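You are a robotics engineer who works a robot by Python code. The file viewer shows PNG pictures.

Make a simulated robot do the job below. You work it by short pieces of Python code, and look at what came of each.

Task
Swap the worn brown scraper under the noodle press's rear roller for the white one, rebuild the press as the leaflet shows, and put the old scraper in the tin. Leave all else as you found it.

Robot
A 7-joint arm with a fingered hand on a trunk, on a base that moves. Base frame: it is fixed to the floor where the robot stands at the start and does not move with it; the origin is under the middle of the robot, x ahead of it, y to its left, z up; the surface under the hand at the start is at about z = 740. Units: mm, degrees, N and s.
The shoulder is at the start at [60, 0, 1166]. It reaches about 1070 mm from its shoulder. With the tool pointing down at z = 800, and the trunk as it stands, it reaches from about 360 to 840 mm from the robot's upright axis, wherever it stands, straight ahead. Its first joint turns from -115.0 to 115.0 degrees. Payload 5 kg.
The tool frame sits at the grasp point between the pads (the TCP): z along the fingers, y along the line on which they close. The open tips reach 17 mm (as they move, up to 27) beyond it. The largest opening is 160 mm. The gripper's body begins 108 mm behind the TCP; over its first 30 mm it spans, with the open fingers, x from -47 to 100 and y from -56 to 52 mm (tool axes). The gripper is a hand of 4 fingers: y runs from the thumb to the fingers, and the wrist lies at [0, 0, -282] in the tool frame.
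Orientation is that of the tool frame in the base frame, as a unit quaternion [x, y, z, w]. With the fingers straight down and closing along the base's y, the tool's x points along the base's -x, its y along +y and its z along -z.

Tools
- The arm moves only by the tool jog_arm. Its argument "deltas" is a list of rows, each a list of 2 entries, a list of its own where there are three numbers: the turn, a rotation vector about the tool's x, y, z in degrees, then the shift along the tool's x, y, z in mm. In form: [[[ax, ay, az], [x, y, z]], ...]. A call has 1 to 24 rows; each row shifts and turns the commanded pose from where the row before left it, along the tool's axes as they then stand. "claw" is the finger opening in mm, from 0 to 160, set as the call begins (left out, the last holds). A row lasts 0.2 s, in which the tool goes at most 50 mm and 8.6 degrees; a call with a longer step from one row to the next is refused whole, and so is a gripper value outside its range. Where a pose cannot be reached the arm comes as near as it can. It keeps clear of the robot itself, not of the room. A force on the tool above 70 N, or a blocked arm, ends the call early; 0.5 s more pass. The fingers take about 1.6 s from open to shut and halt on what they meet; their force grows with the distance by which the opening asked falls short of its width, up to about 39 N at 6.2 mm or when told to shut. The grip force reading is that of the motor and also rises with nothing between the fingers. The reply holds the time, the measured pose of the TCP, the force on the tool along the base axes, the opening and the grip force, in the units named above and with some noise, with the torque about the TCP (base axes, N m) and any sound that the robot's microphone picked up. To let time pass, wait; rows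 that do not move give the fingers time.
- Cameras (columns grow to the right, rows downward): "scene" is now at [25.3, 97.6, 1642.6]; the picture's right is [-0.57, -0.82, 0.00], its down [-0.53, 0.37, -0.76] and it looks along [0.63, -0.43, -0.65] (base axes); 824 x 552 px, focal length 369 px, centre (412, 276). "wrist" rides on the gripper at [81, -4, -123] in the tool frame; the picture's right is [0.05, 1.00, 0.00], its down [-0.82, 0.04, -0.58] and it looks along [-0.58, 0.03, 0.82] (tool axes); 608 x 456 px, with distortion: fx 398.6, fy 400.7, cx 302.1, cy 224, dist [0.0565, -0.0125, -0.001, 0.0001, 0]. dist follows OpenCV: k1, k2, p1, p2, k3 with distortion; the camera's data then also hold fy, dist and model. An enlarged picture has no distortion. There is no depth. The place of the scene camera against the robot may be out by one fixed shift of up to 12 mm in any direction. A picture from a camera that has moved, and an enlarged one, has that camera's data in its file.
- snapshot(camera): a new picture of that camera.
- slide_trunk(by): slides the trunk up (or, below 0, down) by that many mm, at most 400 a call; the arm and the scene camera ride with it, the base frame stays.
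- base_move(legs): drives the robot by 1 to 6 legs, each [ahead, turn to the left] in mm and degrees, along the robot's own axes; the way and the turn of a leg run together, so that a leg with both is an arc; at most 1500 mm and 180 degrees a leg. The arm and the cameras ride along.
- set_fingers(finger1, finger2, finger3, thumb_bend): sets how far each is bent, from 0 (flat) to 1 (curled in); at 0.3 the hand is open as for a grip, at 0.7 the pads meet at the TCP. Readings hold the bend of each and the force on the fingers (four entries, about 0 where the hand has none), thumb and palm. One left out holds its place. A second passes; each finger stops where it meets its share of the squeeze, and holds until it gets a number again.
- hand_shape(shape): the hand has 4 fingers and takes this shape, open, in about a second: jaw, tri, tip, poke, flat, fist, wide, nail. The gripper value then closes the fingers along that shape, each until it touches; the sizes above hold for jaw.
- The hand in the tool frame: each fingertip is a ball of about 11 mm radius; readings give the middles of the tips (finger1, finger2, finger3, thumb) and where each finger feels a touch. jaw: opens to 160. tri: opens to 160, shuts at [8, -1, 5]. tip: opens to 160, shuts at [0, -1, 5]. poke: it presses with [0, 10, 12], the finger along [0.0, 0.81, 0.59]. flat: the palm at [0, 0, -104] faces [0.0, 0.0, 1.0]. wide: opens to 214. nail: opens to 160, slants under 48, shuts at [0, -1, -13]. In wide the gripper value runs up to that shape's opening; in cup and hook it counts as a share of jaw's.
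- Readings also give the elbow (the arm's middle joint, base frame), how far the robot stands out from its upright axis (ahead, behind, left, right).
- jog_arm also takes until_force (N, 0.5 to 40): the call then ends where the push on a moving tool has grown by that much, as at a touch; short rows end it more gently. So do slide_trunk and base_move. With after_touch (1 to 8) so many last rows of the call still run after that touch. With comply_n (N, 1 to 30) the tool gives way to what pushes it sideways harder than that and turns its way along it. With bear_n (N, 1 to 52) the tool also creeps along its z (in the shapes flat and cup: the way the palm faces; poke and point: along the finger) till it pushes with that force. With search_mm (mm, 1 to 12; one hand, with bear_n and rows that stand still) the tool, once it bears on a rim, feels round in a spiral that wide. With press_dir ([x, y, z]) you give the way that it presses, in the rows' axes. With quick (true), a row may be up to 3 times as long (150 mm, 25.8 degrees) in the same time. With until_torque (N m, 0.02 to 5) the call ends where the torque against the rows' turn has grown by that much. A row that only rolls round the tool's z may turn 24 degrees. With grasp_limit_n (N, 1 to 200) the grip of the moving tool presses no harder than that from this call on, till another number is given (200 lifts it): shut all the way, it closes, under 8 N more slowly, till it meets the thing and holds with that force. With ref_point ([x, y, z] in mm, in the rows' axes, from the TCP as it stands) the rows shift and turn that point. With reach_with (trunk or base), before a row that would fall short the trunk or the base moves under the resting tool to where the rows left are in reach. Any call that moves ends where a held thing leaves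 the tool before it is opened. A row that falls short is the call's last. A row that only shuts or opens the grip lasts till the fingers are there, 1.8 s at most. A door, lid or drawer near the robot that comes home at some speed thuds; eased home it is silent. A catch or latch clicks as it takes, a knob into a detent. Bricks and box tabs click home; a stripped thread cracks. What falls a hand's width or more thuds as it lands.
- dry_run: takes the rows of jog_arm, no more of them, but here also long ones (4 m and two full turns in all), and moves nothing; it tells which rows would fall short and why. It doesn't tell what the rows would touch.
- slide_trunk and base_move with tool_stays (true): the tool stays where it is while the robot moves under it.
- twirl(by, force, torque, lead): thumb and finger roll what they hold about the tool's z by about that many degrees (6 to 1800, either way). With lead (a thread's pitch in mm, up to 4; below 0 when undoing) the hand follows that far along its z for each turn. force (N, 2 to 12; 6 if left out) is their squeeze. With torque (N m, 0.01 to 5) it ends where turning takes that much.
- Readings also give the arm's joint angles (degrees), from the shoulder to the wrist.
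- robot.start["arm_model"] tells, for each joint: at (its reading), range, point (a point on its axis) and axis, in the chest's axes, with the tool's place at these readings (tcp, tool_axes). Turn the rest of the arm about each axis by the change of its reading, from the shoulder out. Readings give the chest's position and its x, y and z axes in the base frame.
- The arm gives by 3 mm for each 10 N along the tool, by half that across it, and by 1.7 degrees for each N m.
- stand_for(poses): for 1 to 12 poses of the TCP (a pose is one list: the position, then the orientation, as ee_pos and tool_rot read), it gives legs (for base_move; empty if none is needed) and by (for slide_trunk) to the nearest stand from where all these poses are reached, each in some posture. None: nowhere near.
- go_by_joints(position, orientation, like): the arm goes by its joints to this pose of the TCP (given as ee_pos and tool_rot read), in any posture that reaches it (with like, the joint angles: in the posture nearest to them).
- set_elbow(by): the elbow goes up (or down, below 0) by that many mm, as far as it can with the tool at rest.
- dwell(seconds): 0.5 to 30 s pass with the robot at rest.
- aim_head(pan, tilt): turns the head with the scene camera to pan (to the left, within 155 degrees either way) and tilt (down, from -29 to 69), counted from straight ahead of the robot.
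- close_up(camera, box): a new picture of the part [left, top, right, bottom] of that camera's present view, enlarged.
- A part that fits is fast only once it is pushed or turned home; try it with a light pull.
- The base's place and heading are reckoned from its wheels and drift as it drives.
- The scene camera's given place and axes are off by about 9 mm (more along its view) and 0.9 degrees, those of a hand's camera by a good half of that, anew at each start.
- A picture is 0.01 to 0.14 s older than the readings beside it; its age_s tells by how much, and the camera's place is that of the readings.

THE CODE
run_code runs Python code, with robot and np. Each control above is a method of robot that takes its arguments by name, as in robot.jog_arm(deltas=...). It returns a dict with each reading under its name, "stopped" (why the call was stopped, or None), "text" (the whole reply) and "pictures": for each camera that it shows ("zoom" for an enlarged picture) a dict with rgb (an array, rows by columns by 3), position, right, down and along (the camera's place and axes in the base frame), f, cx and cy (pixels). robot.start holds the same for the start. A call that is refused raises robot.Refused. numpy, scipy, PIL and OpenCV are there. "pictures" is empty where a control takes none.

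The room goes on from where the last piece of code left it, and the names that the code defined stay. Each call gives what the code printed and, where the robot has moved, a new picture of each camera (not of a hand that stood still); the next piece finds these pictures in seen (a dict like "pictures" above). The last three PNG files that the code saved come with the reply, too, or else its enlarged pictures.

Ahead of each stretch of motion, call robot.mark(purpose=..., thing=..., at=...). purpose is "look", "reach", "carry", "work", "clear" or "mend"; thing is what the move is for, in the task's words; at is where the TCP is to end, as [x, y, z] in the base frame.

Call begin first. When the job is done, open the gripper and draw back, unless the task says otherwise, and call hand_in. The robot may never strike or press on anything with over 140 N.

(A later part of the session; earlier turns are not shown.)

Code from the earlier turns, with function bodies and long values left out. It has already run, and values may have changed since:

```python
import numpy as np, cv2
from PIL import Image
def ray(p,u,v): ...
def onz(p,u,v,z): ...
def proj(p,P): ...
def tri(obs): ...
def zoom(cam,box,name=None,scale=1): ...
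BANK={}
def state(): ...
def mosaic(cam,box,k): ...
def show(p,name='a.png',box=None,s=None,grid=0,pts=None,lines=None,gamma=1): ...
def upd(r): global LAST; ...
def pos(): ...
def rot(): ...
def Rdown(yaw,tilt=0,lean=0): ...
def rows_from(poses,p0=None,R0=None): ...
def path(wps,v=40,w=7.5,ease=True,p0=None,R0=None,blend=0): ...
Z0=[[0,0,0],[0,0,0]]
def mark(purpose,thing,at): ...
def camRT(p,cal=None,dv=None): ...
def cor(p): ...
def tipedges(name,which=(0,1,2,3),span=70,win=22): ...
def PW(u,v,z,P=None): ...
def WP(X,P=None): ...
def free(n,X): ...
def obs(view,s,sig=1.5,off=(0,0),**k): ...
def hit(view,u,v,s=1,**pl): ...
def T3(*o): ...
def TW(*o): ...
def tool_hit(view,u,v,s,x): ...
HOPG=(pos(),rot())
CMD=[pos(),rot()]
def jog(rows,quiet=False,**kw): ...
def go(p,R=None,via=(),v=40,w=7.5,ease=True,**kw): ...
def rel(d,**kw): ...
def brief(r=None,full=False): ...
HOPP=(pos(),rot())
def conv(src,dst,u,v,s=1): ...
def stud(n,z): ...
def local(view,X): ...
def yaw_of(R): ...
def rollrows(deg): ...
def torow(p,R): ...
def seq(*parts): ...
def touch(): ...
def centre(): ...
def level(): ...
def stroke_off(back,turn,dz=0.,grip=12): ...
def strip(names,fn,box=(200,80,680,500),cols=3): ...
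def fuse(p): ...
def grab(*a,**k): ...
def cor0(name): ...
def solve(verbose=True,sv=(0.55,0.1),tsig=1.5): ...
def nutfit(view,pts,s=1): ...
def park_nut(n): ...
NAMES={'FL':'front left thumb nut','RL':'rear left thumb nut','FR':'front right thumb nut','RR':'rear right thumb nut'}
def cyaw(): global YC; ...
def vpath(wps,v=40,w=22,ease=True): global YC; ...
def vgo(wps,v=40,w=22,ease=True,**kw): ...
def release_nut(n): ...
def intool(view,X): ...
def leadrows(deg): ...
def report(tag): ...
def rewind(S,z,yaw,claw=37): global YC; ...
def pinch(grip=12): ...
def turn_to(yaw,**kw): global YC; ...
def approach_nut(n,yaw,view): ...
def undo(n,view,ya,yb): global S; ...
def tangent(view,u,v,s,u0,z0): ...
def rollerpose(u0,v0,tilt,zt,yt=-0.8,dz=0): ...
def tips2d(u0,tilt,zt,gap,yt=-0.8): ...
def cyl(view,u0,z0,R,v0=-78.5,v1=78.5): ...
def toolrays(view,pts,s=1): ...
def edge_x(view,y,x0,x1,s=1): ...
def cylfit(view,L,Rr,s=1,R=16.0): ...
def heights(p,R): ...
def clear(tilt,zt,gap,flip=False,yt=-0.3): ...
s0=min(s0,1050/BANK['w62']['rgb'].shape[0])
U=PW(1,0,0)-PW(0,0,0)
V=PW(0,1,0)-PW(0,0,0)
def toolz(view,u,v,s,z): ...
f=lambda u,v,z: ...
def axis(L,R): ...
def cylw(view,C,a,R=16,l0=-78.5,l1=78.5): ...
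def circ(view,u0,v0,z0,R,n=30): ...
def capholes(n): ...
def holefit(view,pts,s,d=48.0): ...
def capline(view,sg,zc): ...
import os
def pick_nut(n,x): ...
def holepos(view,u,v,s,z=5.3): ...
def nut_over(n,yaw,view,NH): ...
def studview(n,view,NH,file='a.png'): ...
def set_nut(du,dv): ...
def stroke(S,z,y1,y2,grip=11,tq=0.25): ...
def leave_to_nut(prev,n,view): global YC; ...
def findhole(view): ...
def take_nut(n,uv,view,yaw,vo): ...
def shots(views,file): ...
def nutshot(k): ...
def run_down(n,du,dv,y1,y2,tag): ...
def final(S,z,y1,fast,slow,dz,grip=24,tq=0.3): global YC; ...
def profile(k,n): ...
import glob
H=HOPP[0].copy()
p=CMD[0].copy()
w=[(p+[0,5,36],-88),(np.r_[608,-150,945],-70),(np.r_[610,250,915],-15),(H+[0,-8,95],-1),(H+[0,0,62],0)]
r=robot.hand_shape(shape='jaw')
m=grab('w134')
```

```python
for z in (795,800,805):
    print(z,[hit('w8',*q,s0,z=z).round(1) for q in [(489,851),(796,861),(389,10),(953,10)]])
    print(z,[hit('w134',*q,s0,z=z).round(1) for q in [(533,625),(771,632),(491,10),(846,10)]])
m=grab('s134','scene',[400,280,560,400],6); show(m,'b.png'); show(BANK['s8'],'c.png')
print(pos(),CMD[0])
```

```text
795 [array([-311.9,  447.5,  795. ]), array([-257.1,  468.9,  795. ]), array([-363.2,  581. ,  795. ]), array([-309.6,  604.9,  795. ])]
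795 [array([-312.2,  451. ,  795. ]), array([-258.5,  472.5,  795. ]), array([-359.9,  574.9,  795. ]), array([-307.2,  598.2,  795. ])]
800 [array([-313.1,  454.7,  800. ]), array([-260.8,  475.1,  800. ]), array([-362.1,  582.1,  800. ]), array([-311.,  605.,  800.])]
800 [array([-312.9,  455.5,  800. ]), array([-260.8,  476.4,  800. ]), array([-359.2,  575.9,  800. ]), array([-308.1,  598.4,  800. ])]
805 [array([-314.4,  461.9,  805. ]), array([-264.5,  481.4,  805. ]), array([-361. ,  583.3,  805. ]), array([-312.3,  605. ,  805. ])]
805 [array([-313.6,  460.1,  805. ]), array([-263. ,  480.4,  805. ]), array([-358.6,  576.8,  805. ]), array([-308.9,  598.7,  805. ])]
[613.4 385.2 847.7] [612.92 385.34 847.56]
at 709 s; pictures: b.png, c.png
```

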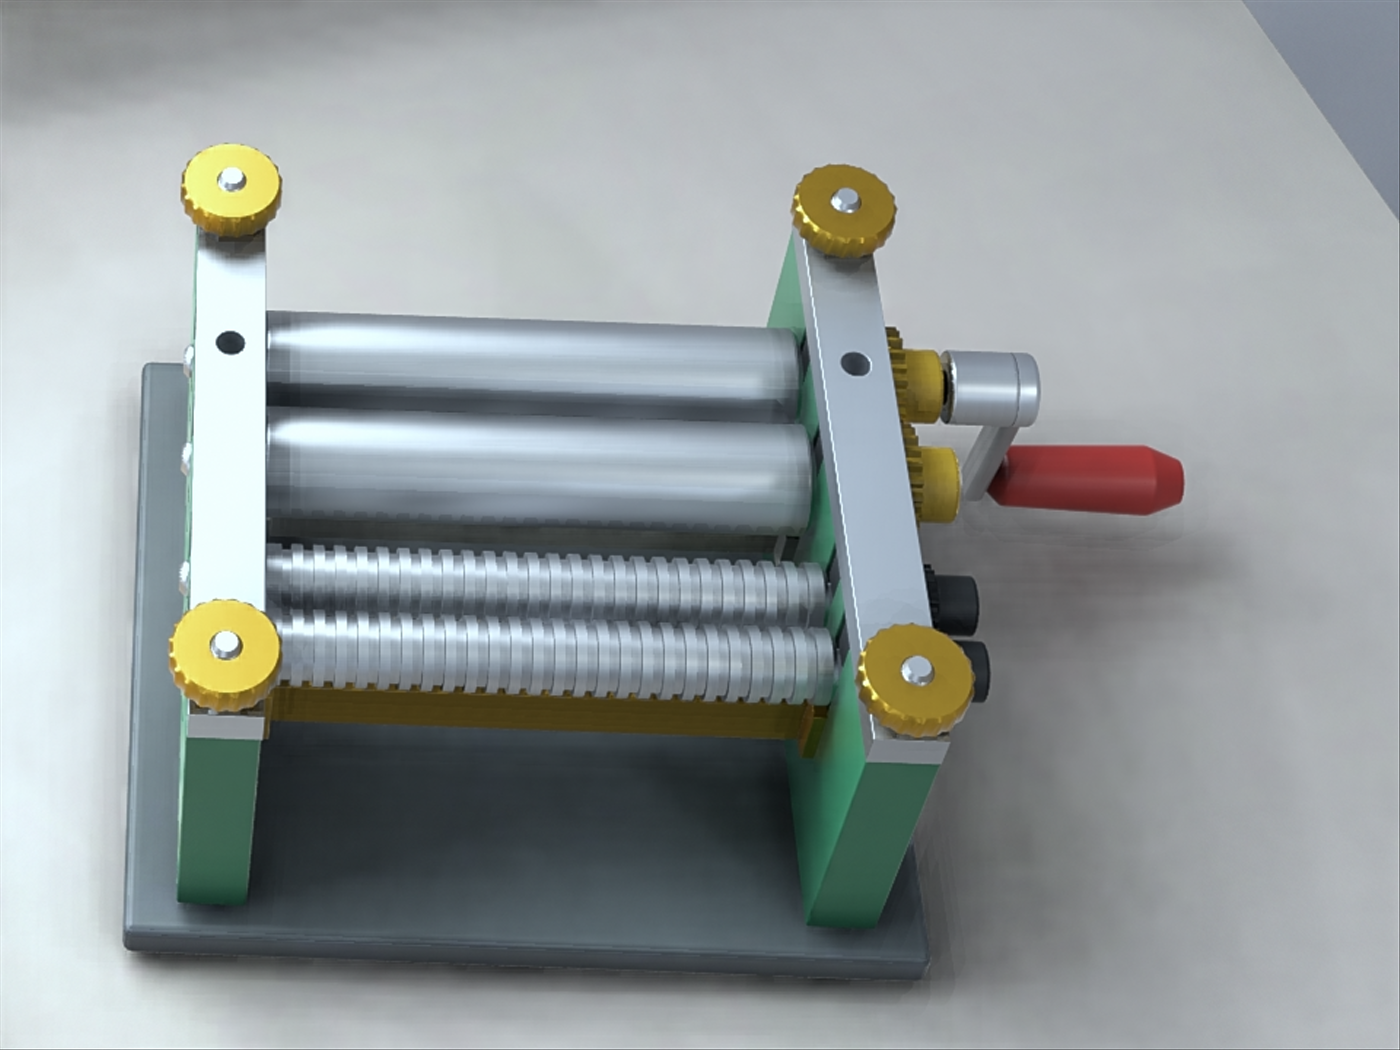

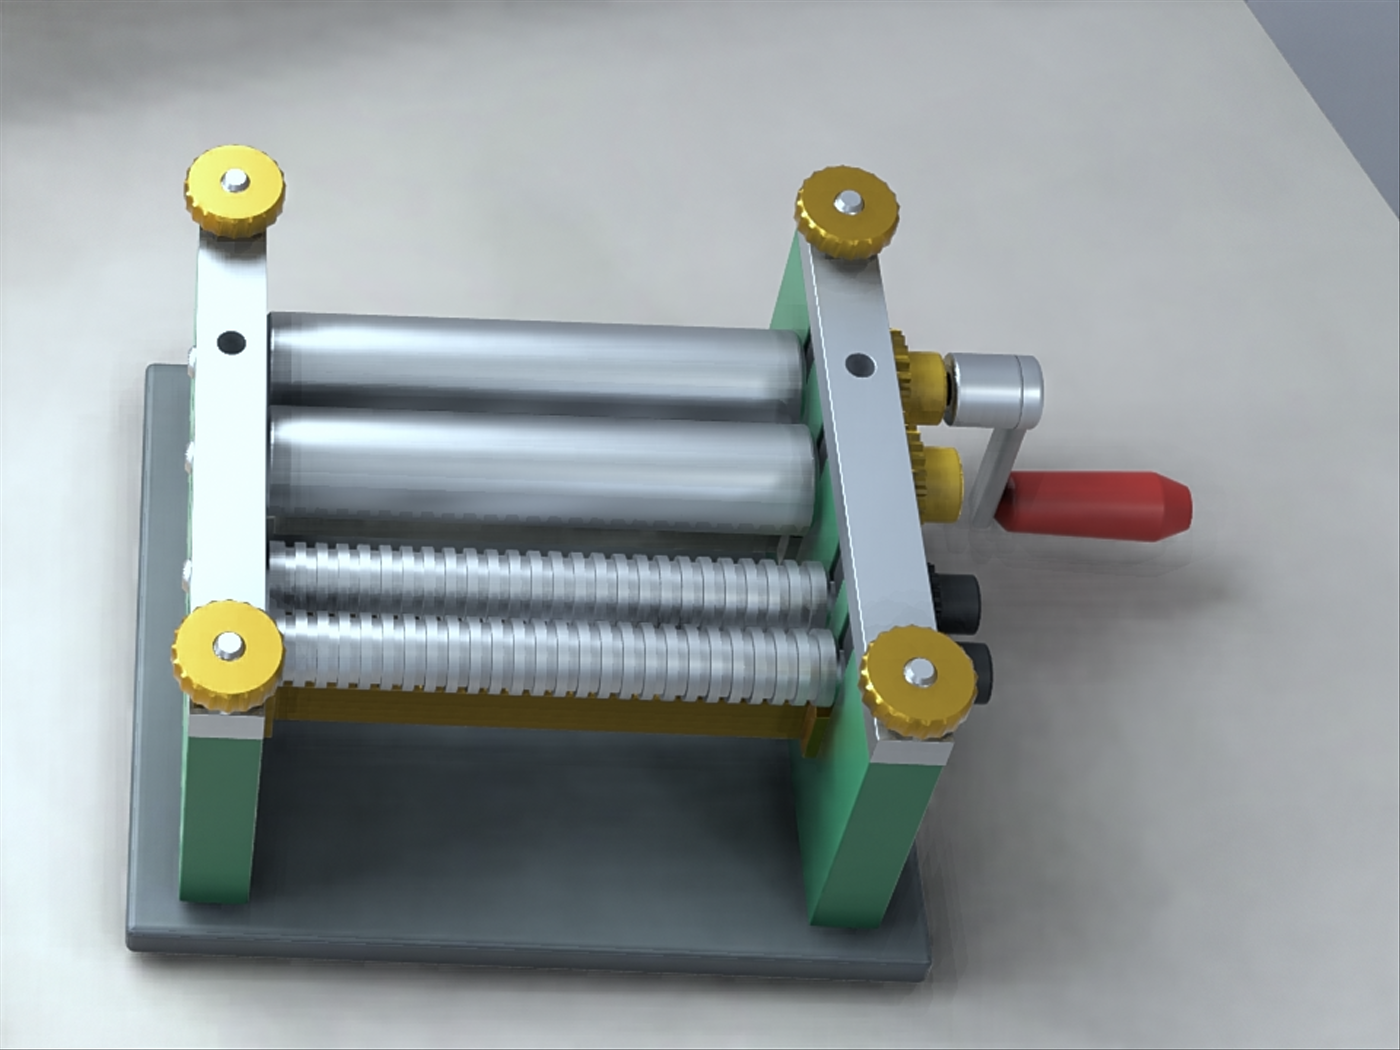

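```python
mark('reach','hopper',HOPP[0])
Hq=HOPP[0]+[-0.3,0.2,-0.3]
r=jog(vpath([(Hq+[0,0,30],0),(Hq,0)],v=14),claw=76,quiet=True); report('down')
r=jog([Z0],claw=0,grasp_limit_n=15,quiet=True); report('grip'); print(r['finger_force'])
m=grab('w135'); show(m,'a.png')
```

```text
down t 710.8 uvz [-310.7  531.2  785.6] yaw -0 F [0.6, -0.1, 0.3] Tz -0.02 gap 84.2 touch None j7 38.9  []
grip t 712.9 uvz [-310.8  531.1  785.2] yaw -0 F [-0.1, 0.0, -0.5] Tz -0.01 gap 43.6 touch [[29.9, 22.0, 3.7], [0.0, 22.2, 4.1], [-29.6, 22.3, 3.4], [0.1, -28.2, -1.0]] j7 38.9  []
15.4
at 713 s; pictures: scene, wrist, a.png
```

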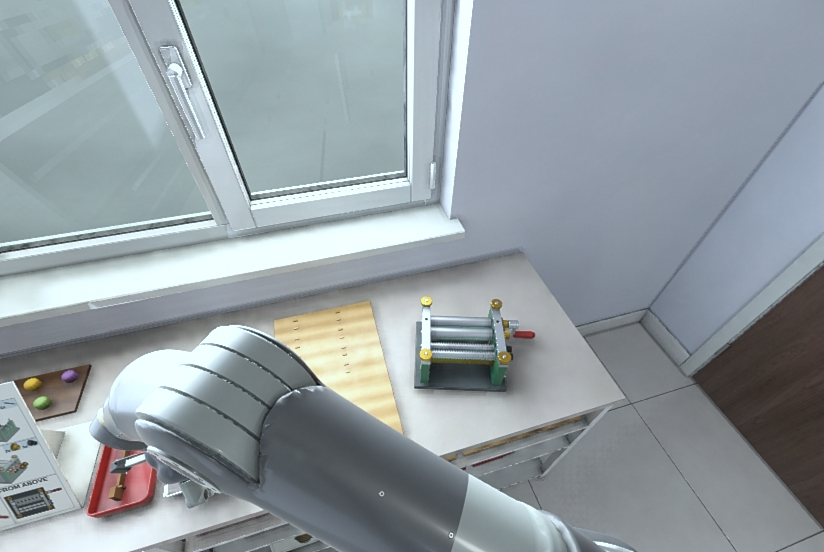

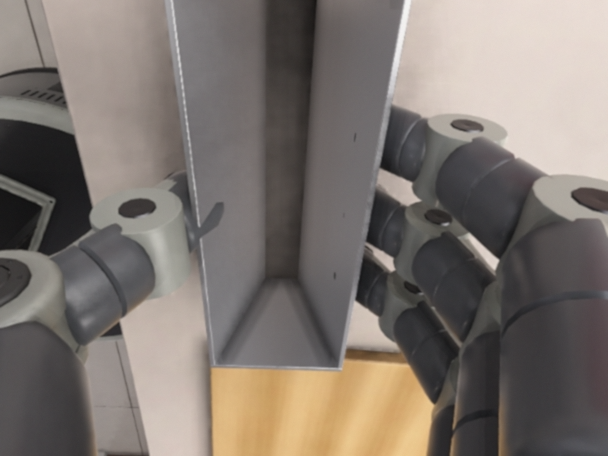

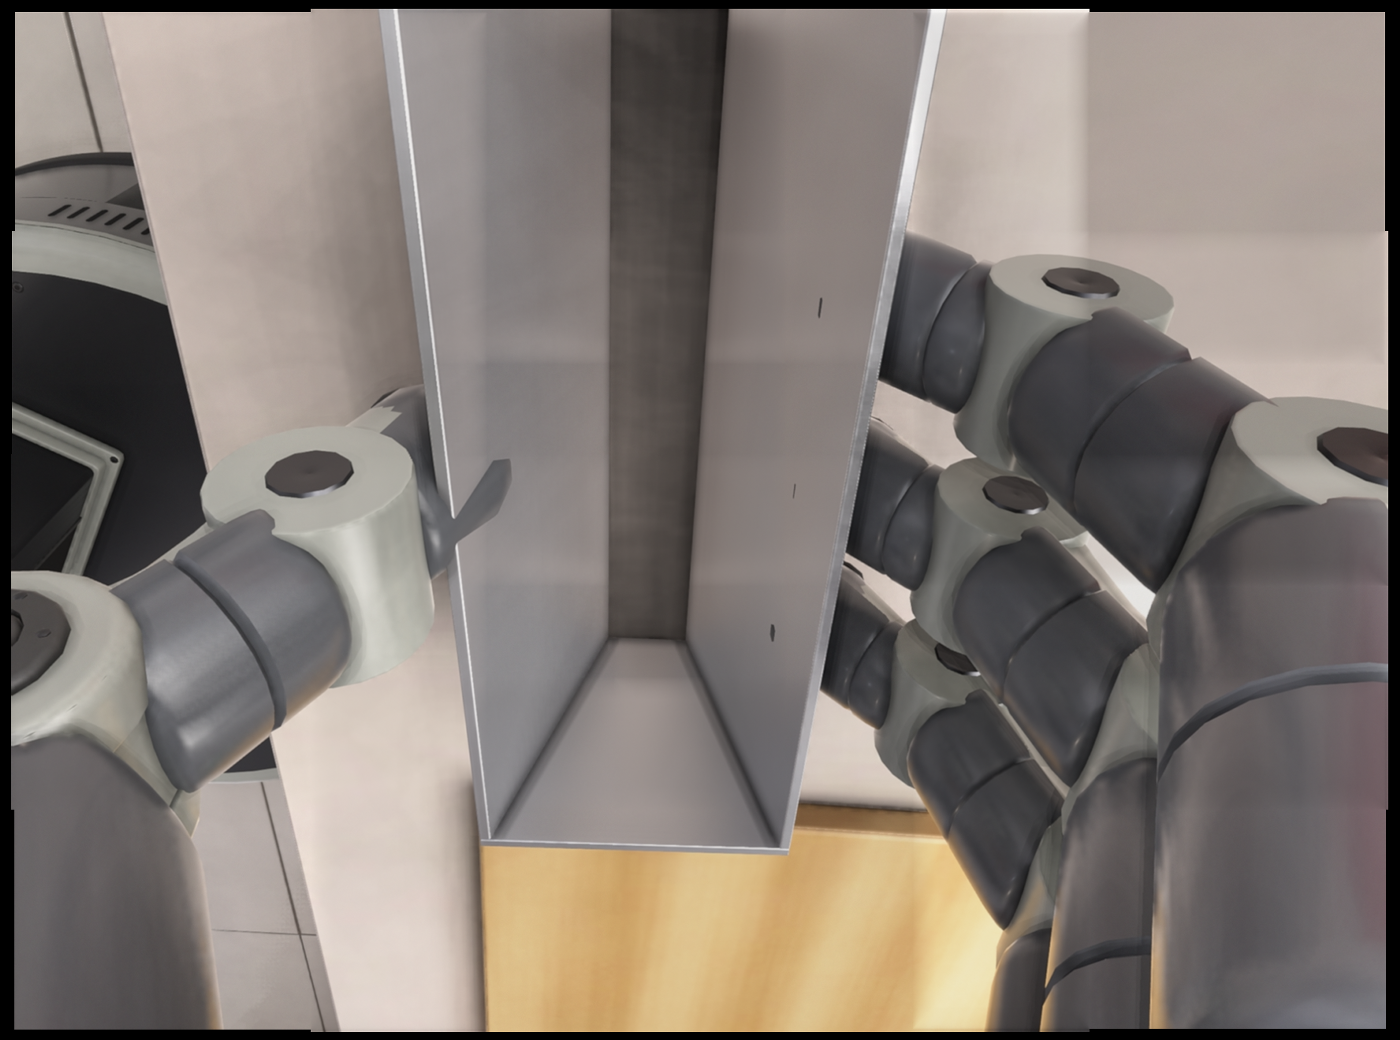

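```python
def rim(view,pts,z=-16.5): return np.array([toolz(view,*q,s0,z) for q in pts])
A=rim('w5',[(497,848),(803,855),(400,10),(968,10)]); B=rim('w135',[(481,846),(789,854),(379,10),(946,10)])
print(A.round(1),B.round(1),sep='\n')
G=HOPG[0]+HOPG[1].apply([-0.3,2.2,0]); print(WP(HOPG[0]),WP(G),yaw_of(HOPG[1]))
mark('carry','hopper',G)
p=CMD[0].copy()
w=[(p+[0,0,45],0),(np.r_[635,270,915],-4),(np.r_[705,-60,968],-16),(G+[-2,12,58],-20.9),(G+[0,0,30],-20.9),(G+[0,0,16],-20.9)]
rows=vpath(w,v=38); print(len(rows))
r=jog(rows[:24],quiet=True)
if len(rows)>24: r=jog(rows[24:],quiet=True)
report('above')
m=grab('w136'); show(m,'a.png')
m=grab('s136','scene',[400,280,560,400],6); show(m,'b.png')
```

```text
[[-68.3 -26.7 -16.5]
 [-67.2  28.5 -16.5]
 [ 66.1 -27.  -16.5]
 [ 69.   28.5 -16.5]]
[[-66.6 -29.8 -16.5]
 [-65.6  25.4 -16.5]
 [ 66.6 -29.4 -16.5]
 [ 69.6  25.9 -16.5]]
[ 29.23   1.3  897.2 ] [ 31.43   0.99 897.21] -21.189572850567778
21
above t 717.6 uvz [ 33.    0.9 914. ] yaw -21 F [-0.2, -1.0, -1.3] Tz -0.02 gap 43.6 touch [[30.0, 22.4, 2.8], [-0.3, 22.2, 2.6], [-30.5, 22.4, 3.8], [-0.1, -28.1, -0.8]] j7 -10.6  []
at 718 s; pictures: scene, wrist, a.png, b.png
```

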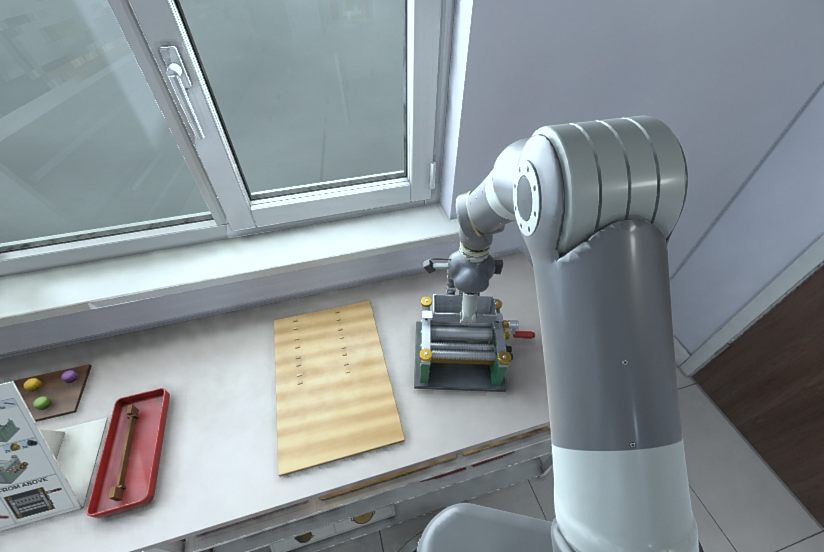

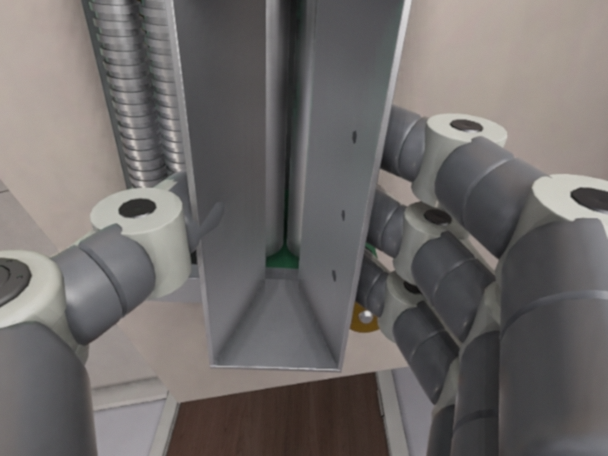

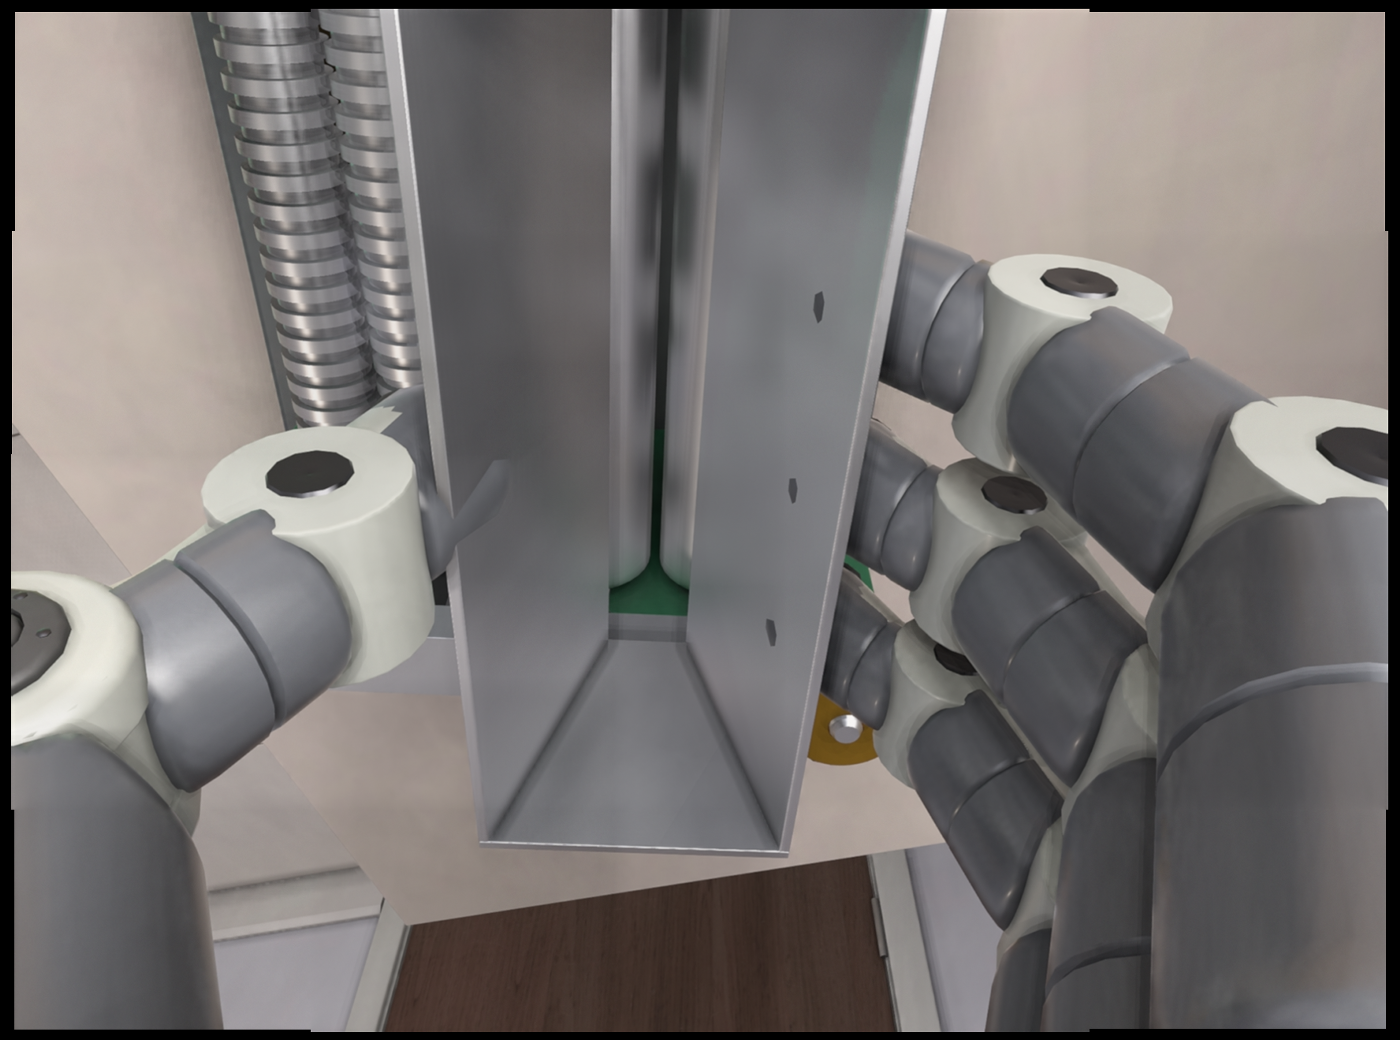

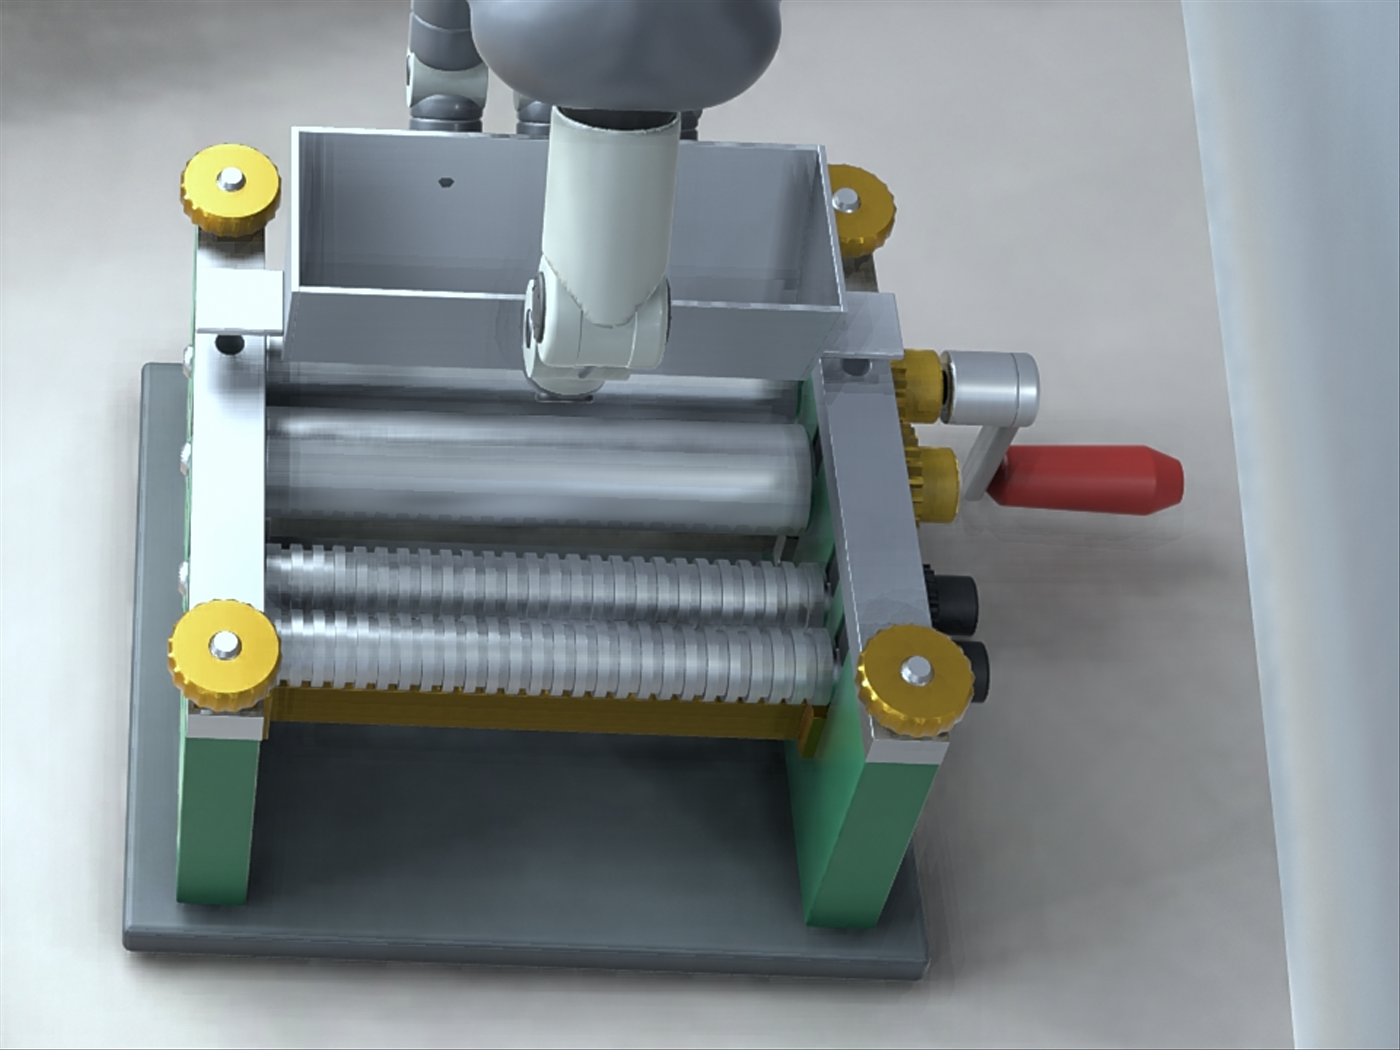

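```python
sS=1400/960
def sh(view,u,v,z):
    c=BANK[view]; o,d=ray(c,u/sS,v/sS); return WP(o+d*(z-o[2])/d[2])
for nm,a,b,z in [('stud RL',(231,178),(231,177),879),('stud FL',(225,643),(225,642),879),('stud FR',(916,668),(917,668),879)]:
    print(nm,sh('s2',*a,z).round(1),sh('s136',*b,z).round(1))
for nm,a,b,z in [('tabL front-left',(196,367),(196,329),866),('tabL front-right',(282,370),(282,331),866),('tabL rear-right',(283,308),(283,270),866),('rim RL',(292,166),(292,127),914),('rim FL',(292,332),(292,292),914),('rim FR',(838,350),(846,311),914),('rim RR',(816,185),(824,146),914)]:
    x,y=sh('s2',*a,z),sh('s136',*b,z+16.3); print(nm,x.round(1),y.round(1),(y-x).round(1))
a=toolz('w5',866,786,s0,897.2-879); b=toolz('w136',845,731,s0,913.5-879); print(a.round(1),b.round(1))
B=rim('w136',[(480,847),(789,856),(379,10),(946,10)]); print((B-A).round(1)); print('stud rel. hopper: then',(a-A[:2].mean(0)).round(1),'now',(b-B[:2].mean(0)).round(1))
show(BANK['s136'],'a.png',box=(100,150,300,300),s=6); show(BANK['s136'],'b.png',box=(500,150,700,300),s=6)
```

```text
stud RL [ 66.1  94.3 879. ] [ 66.3  94.  879. ]
stud FL [-89.8  92.8 879. ] [-89.3  92.6 879. ]
stud FR [-88.9 -88.1 879. ] [-88.9 -88.4 879. ]
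tabL front-left [  7.1 102.8 866. ] [  8.6 102.8 882.3] [ 1.5  0.1 16.3]
tabL front-right [  7.1  78.1 866. ] [  9.   78.5 882.3] [ 1.9  0.4 16.3]
tabL rear-right [ 29.  78. 866.] [ 30.4  78.4 882.3] [ 1.4  0.4 16.3]
rim RL [ 43.5  77.6 914. ] [ 44.2  78.  930.3] [ 0.7  0.4 16.3]
rim FL [-13.9  77.2 914. ] [-12.6  77.6 930.3] [ 1.3  0.4 16.3]
rim FR [-13.1 -70.  914. ] [-12.1 -69.5 930.3] [ 1.   0.5 16.3]
rim RR [ 43.4 -69.8 914. ] [ 44.1 -69.5 930.3] [ 0.7  0.3 16.3]
[-90.3  48.6  18.2] [-89.2  45.4  34.5]
[[ 1.4 -3.2  0. ]
 [ 0.9 -3.   0. ]
 [ 0.5 -2.3  0. ]
 [ 0.5 -2.6  0. ]]
stud rel. hopper: then [-22.6  47.7  34.7] now [-22.7  47.6  51. ]
at 718 s; pictures: a.png, b.png
```

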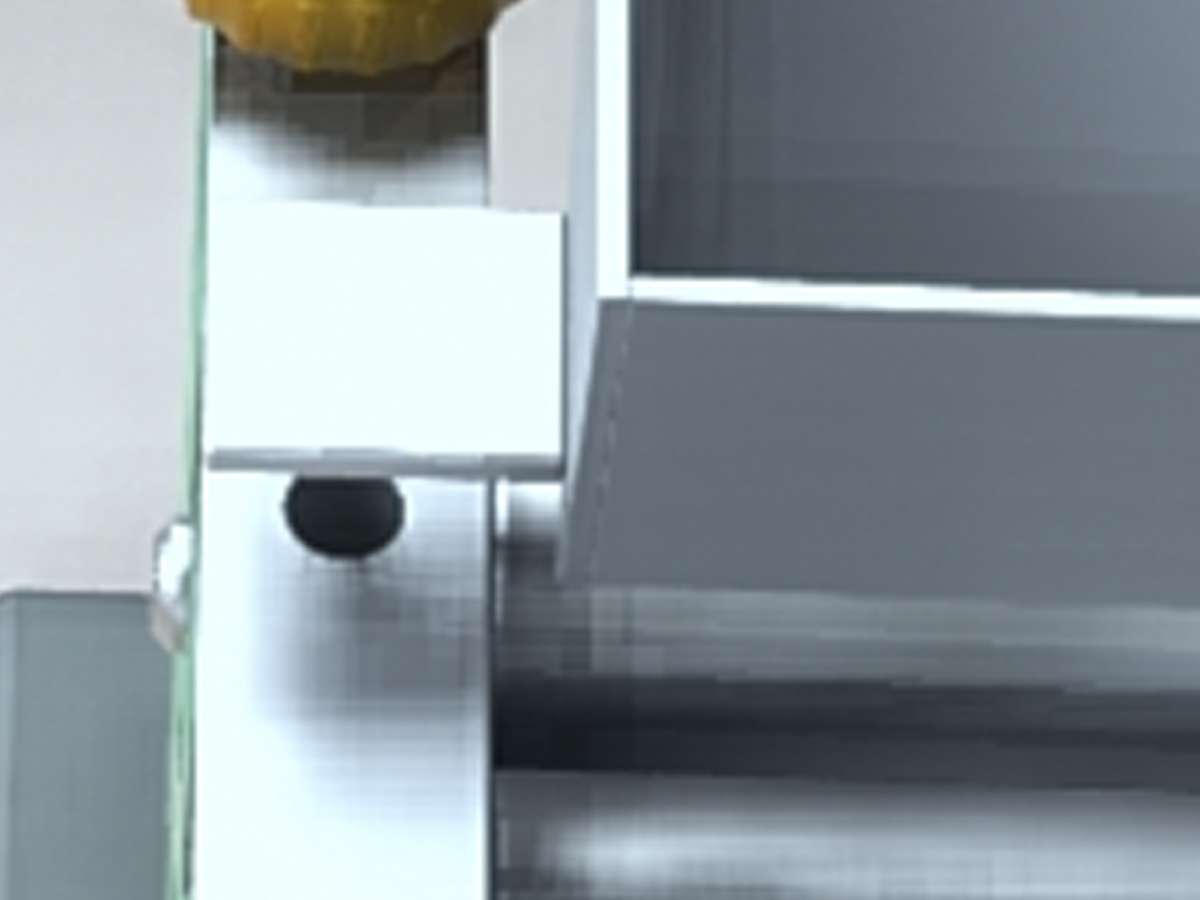

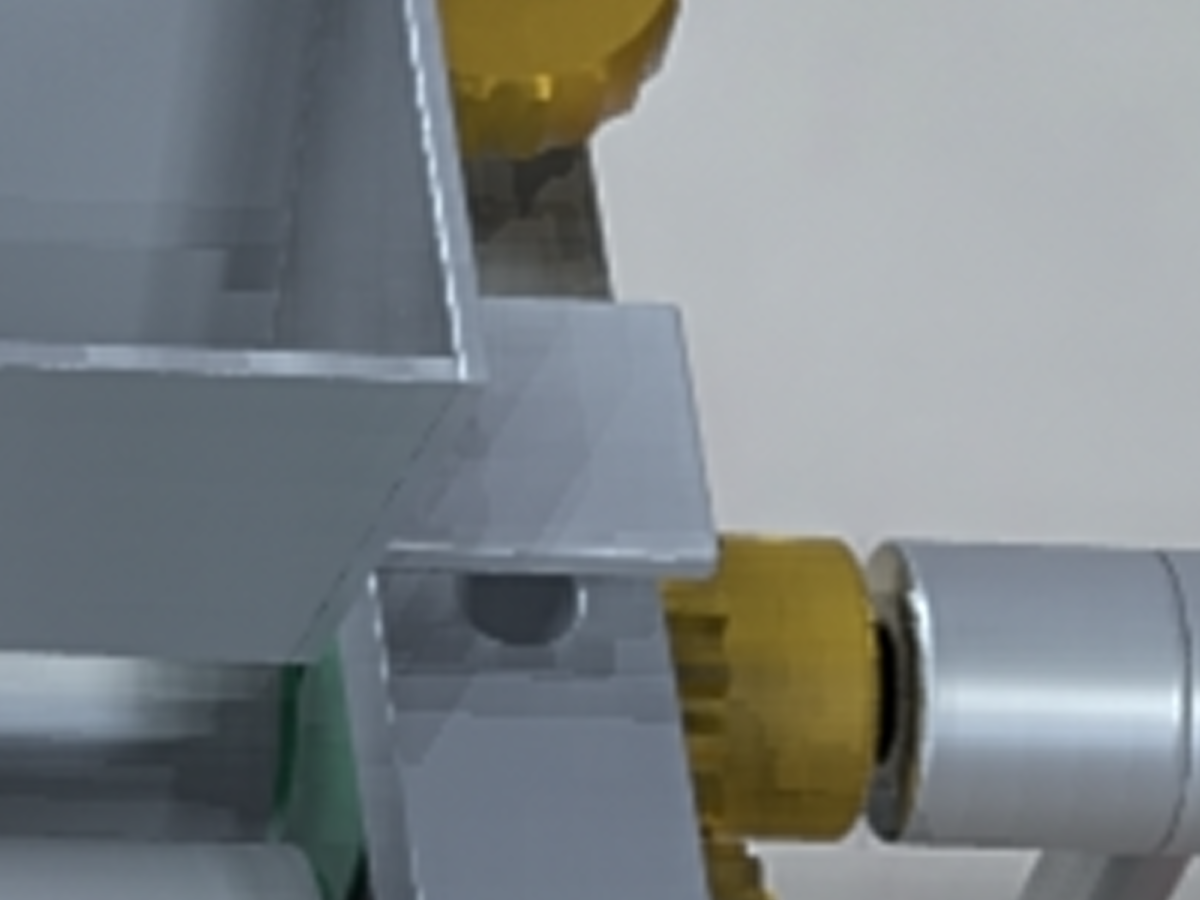

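```python
p0=CMD[0].copy(); q=p0-0.6*U-0.3*V; R1=Rdown(-20.9)
mark('carry','hopper',np.r_[q[:2],897.2])
rows=path([(q+[0,0,-4],R1)],v=7,ease=False,p0=p0,R0=CMD[1])+path([(np.r_[q[:2],895],R1)],v=2.5,ease=False,p0=q+[0,0,-4],R0=R1)
r=jog(rows,until_force=4,quiet=True); report('seat')
m=grab('w137'); show(m,'a.png')
m=grab('s137','scene',[400,280,560,400],6); show(m,'b.png')
```

```text
t 719.5 pos [740.2, -232.5, 899.8] uvz [ 29.8   0.6 899.8] yaw -20.78 z [-0.002, -0.001, -1.0] F [-0.4, -1.7, -0.2] T [-0.01, -0.04, 0.05] gap 39.0 grip 15.3
    touch: [[29.4, 20.1, 3.9], [0.3, 21.0, 3.6], [-29.9, 21.0, 4.3], [0.2, -27.5, 0.1]]
    stopped in row 7: the force on the tool changed by as much as was asked; the commanded pose now lies on the row's line, as far along as the tool got
seat t 719.5 uvz [ 29.8   0.6 899.8] yaw -21 F [-0.4, -1.7, -0.2] Tz 0.05 gap 39.0 touch [[29.4, 20.1, 3.9], [0.3, 21.0, 3.6], [-29.9, 21.0, 4.3], [0.2, -27.5, 0.1]] j7 -10.1 stopped in row 7: the force on the tool changed by as much as was asked; the commanded pose now lies on the row's line, as far along as the tool got []
at 720 s; pictures: scene, wrist, a.png, b.png
```

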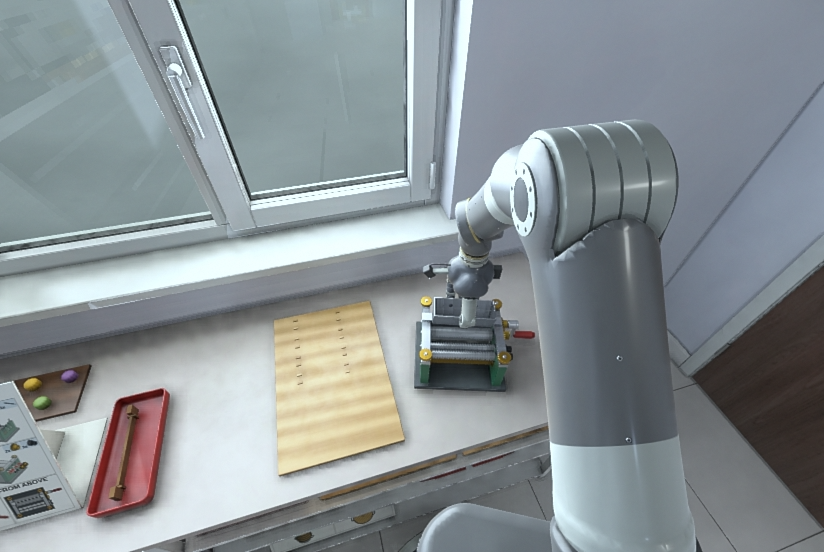

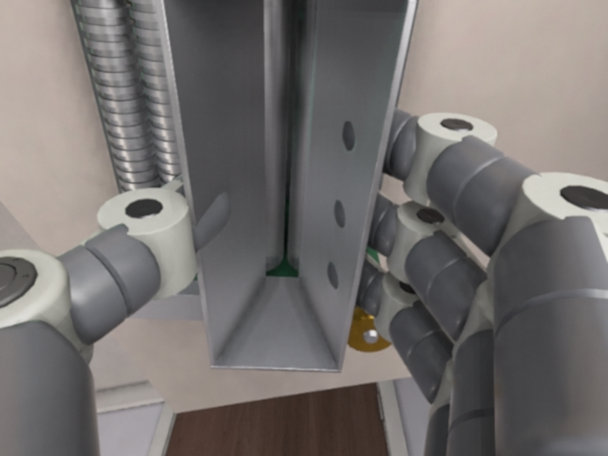

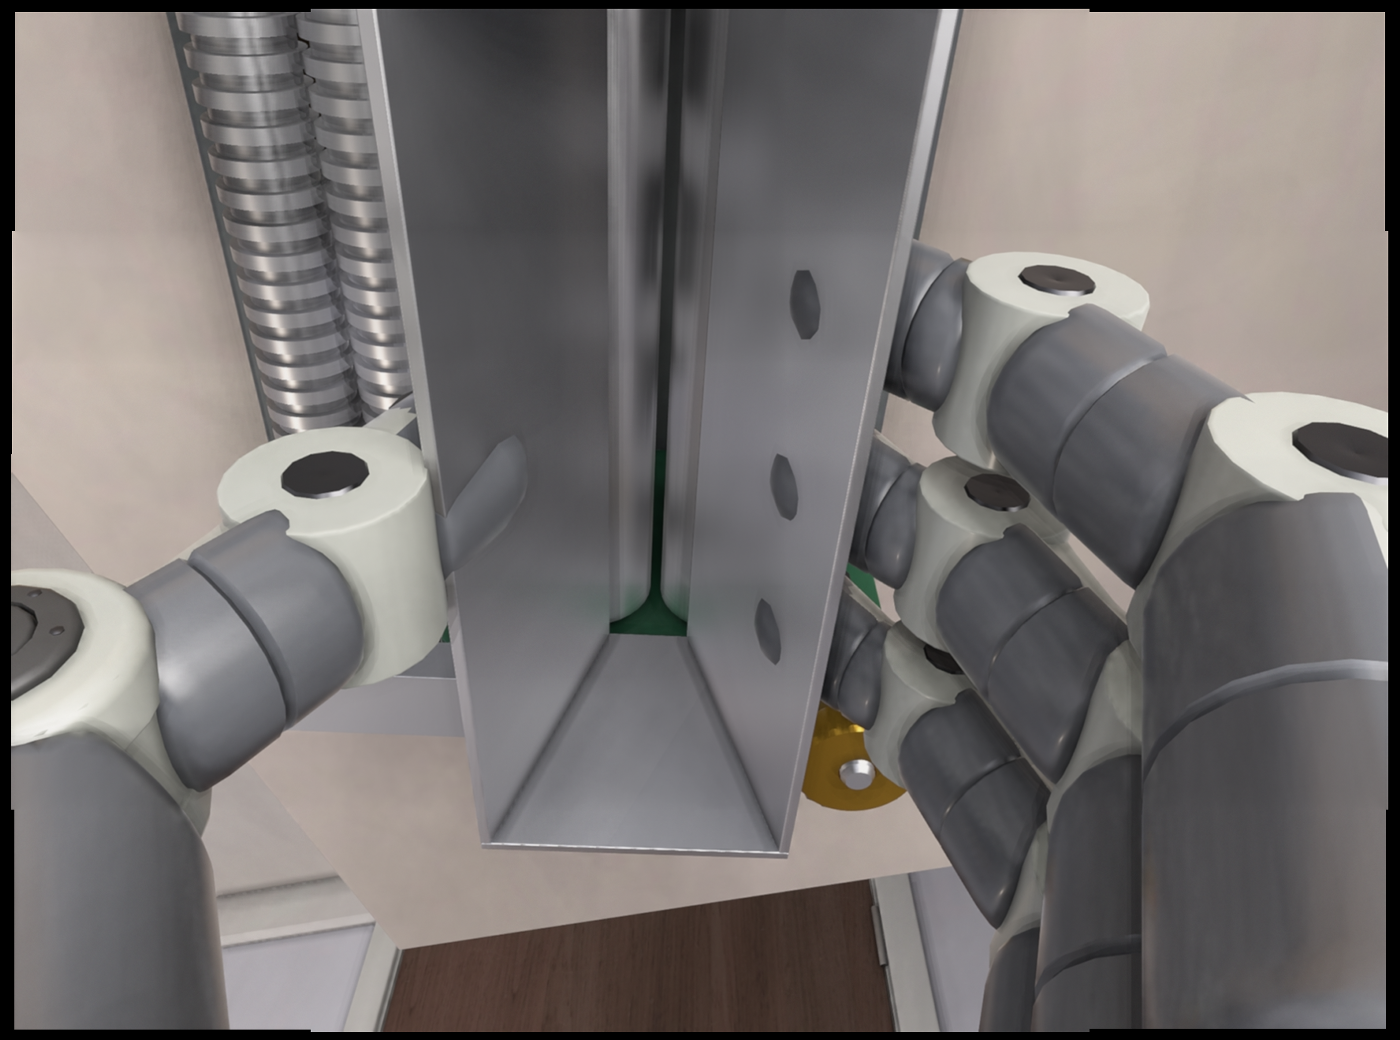

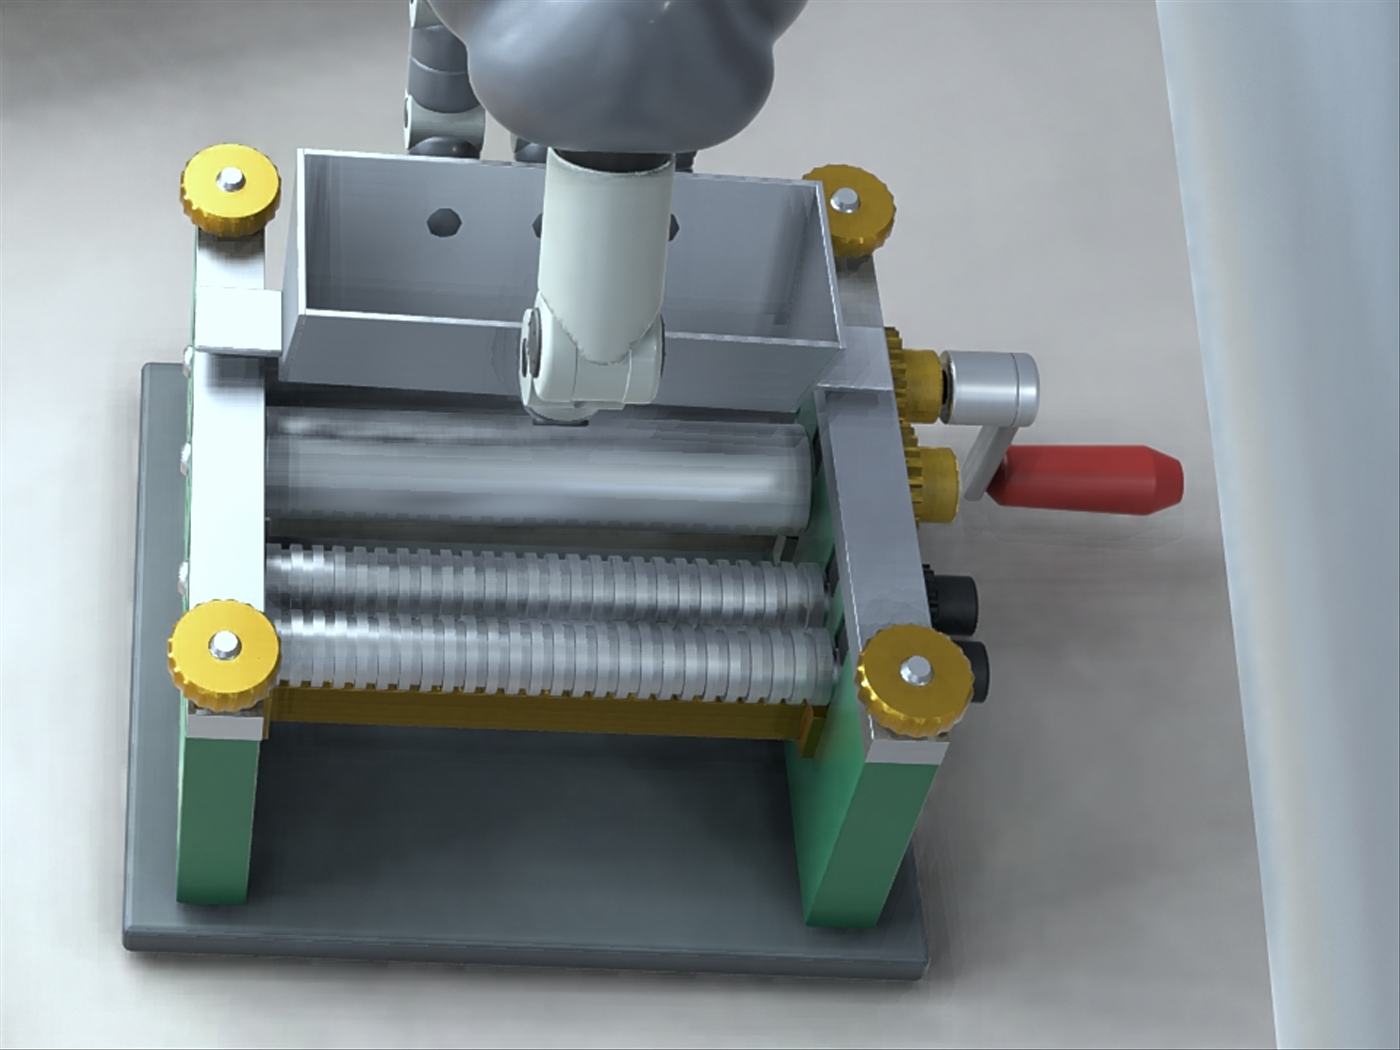

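```python
def pair(views,box,s,file):
    ims=[]
    for k in views:
        show(BANK[k],'t.png',box=box,s=s,grid=10); ims.append(np.array(Image.open('t.png').convert('RGB')))
    os.remove('t.png'); Image.fromarray(np.hstack(ims)).save(file)
pair(['s2','s137','s134'],(120,180,220,280),6,'a.png')
pair(['s6','s137','s134'],(540,170,640,290),6,'b.png')
show(BANK['s9h'],'c.png')
```

```text
at 720 s; pictures: a.png, b.png, c.png
```

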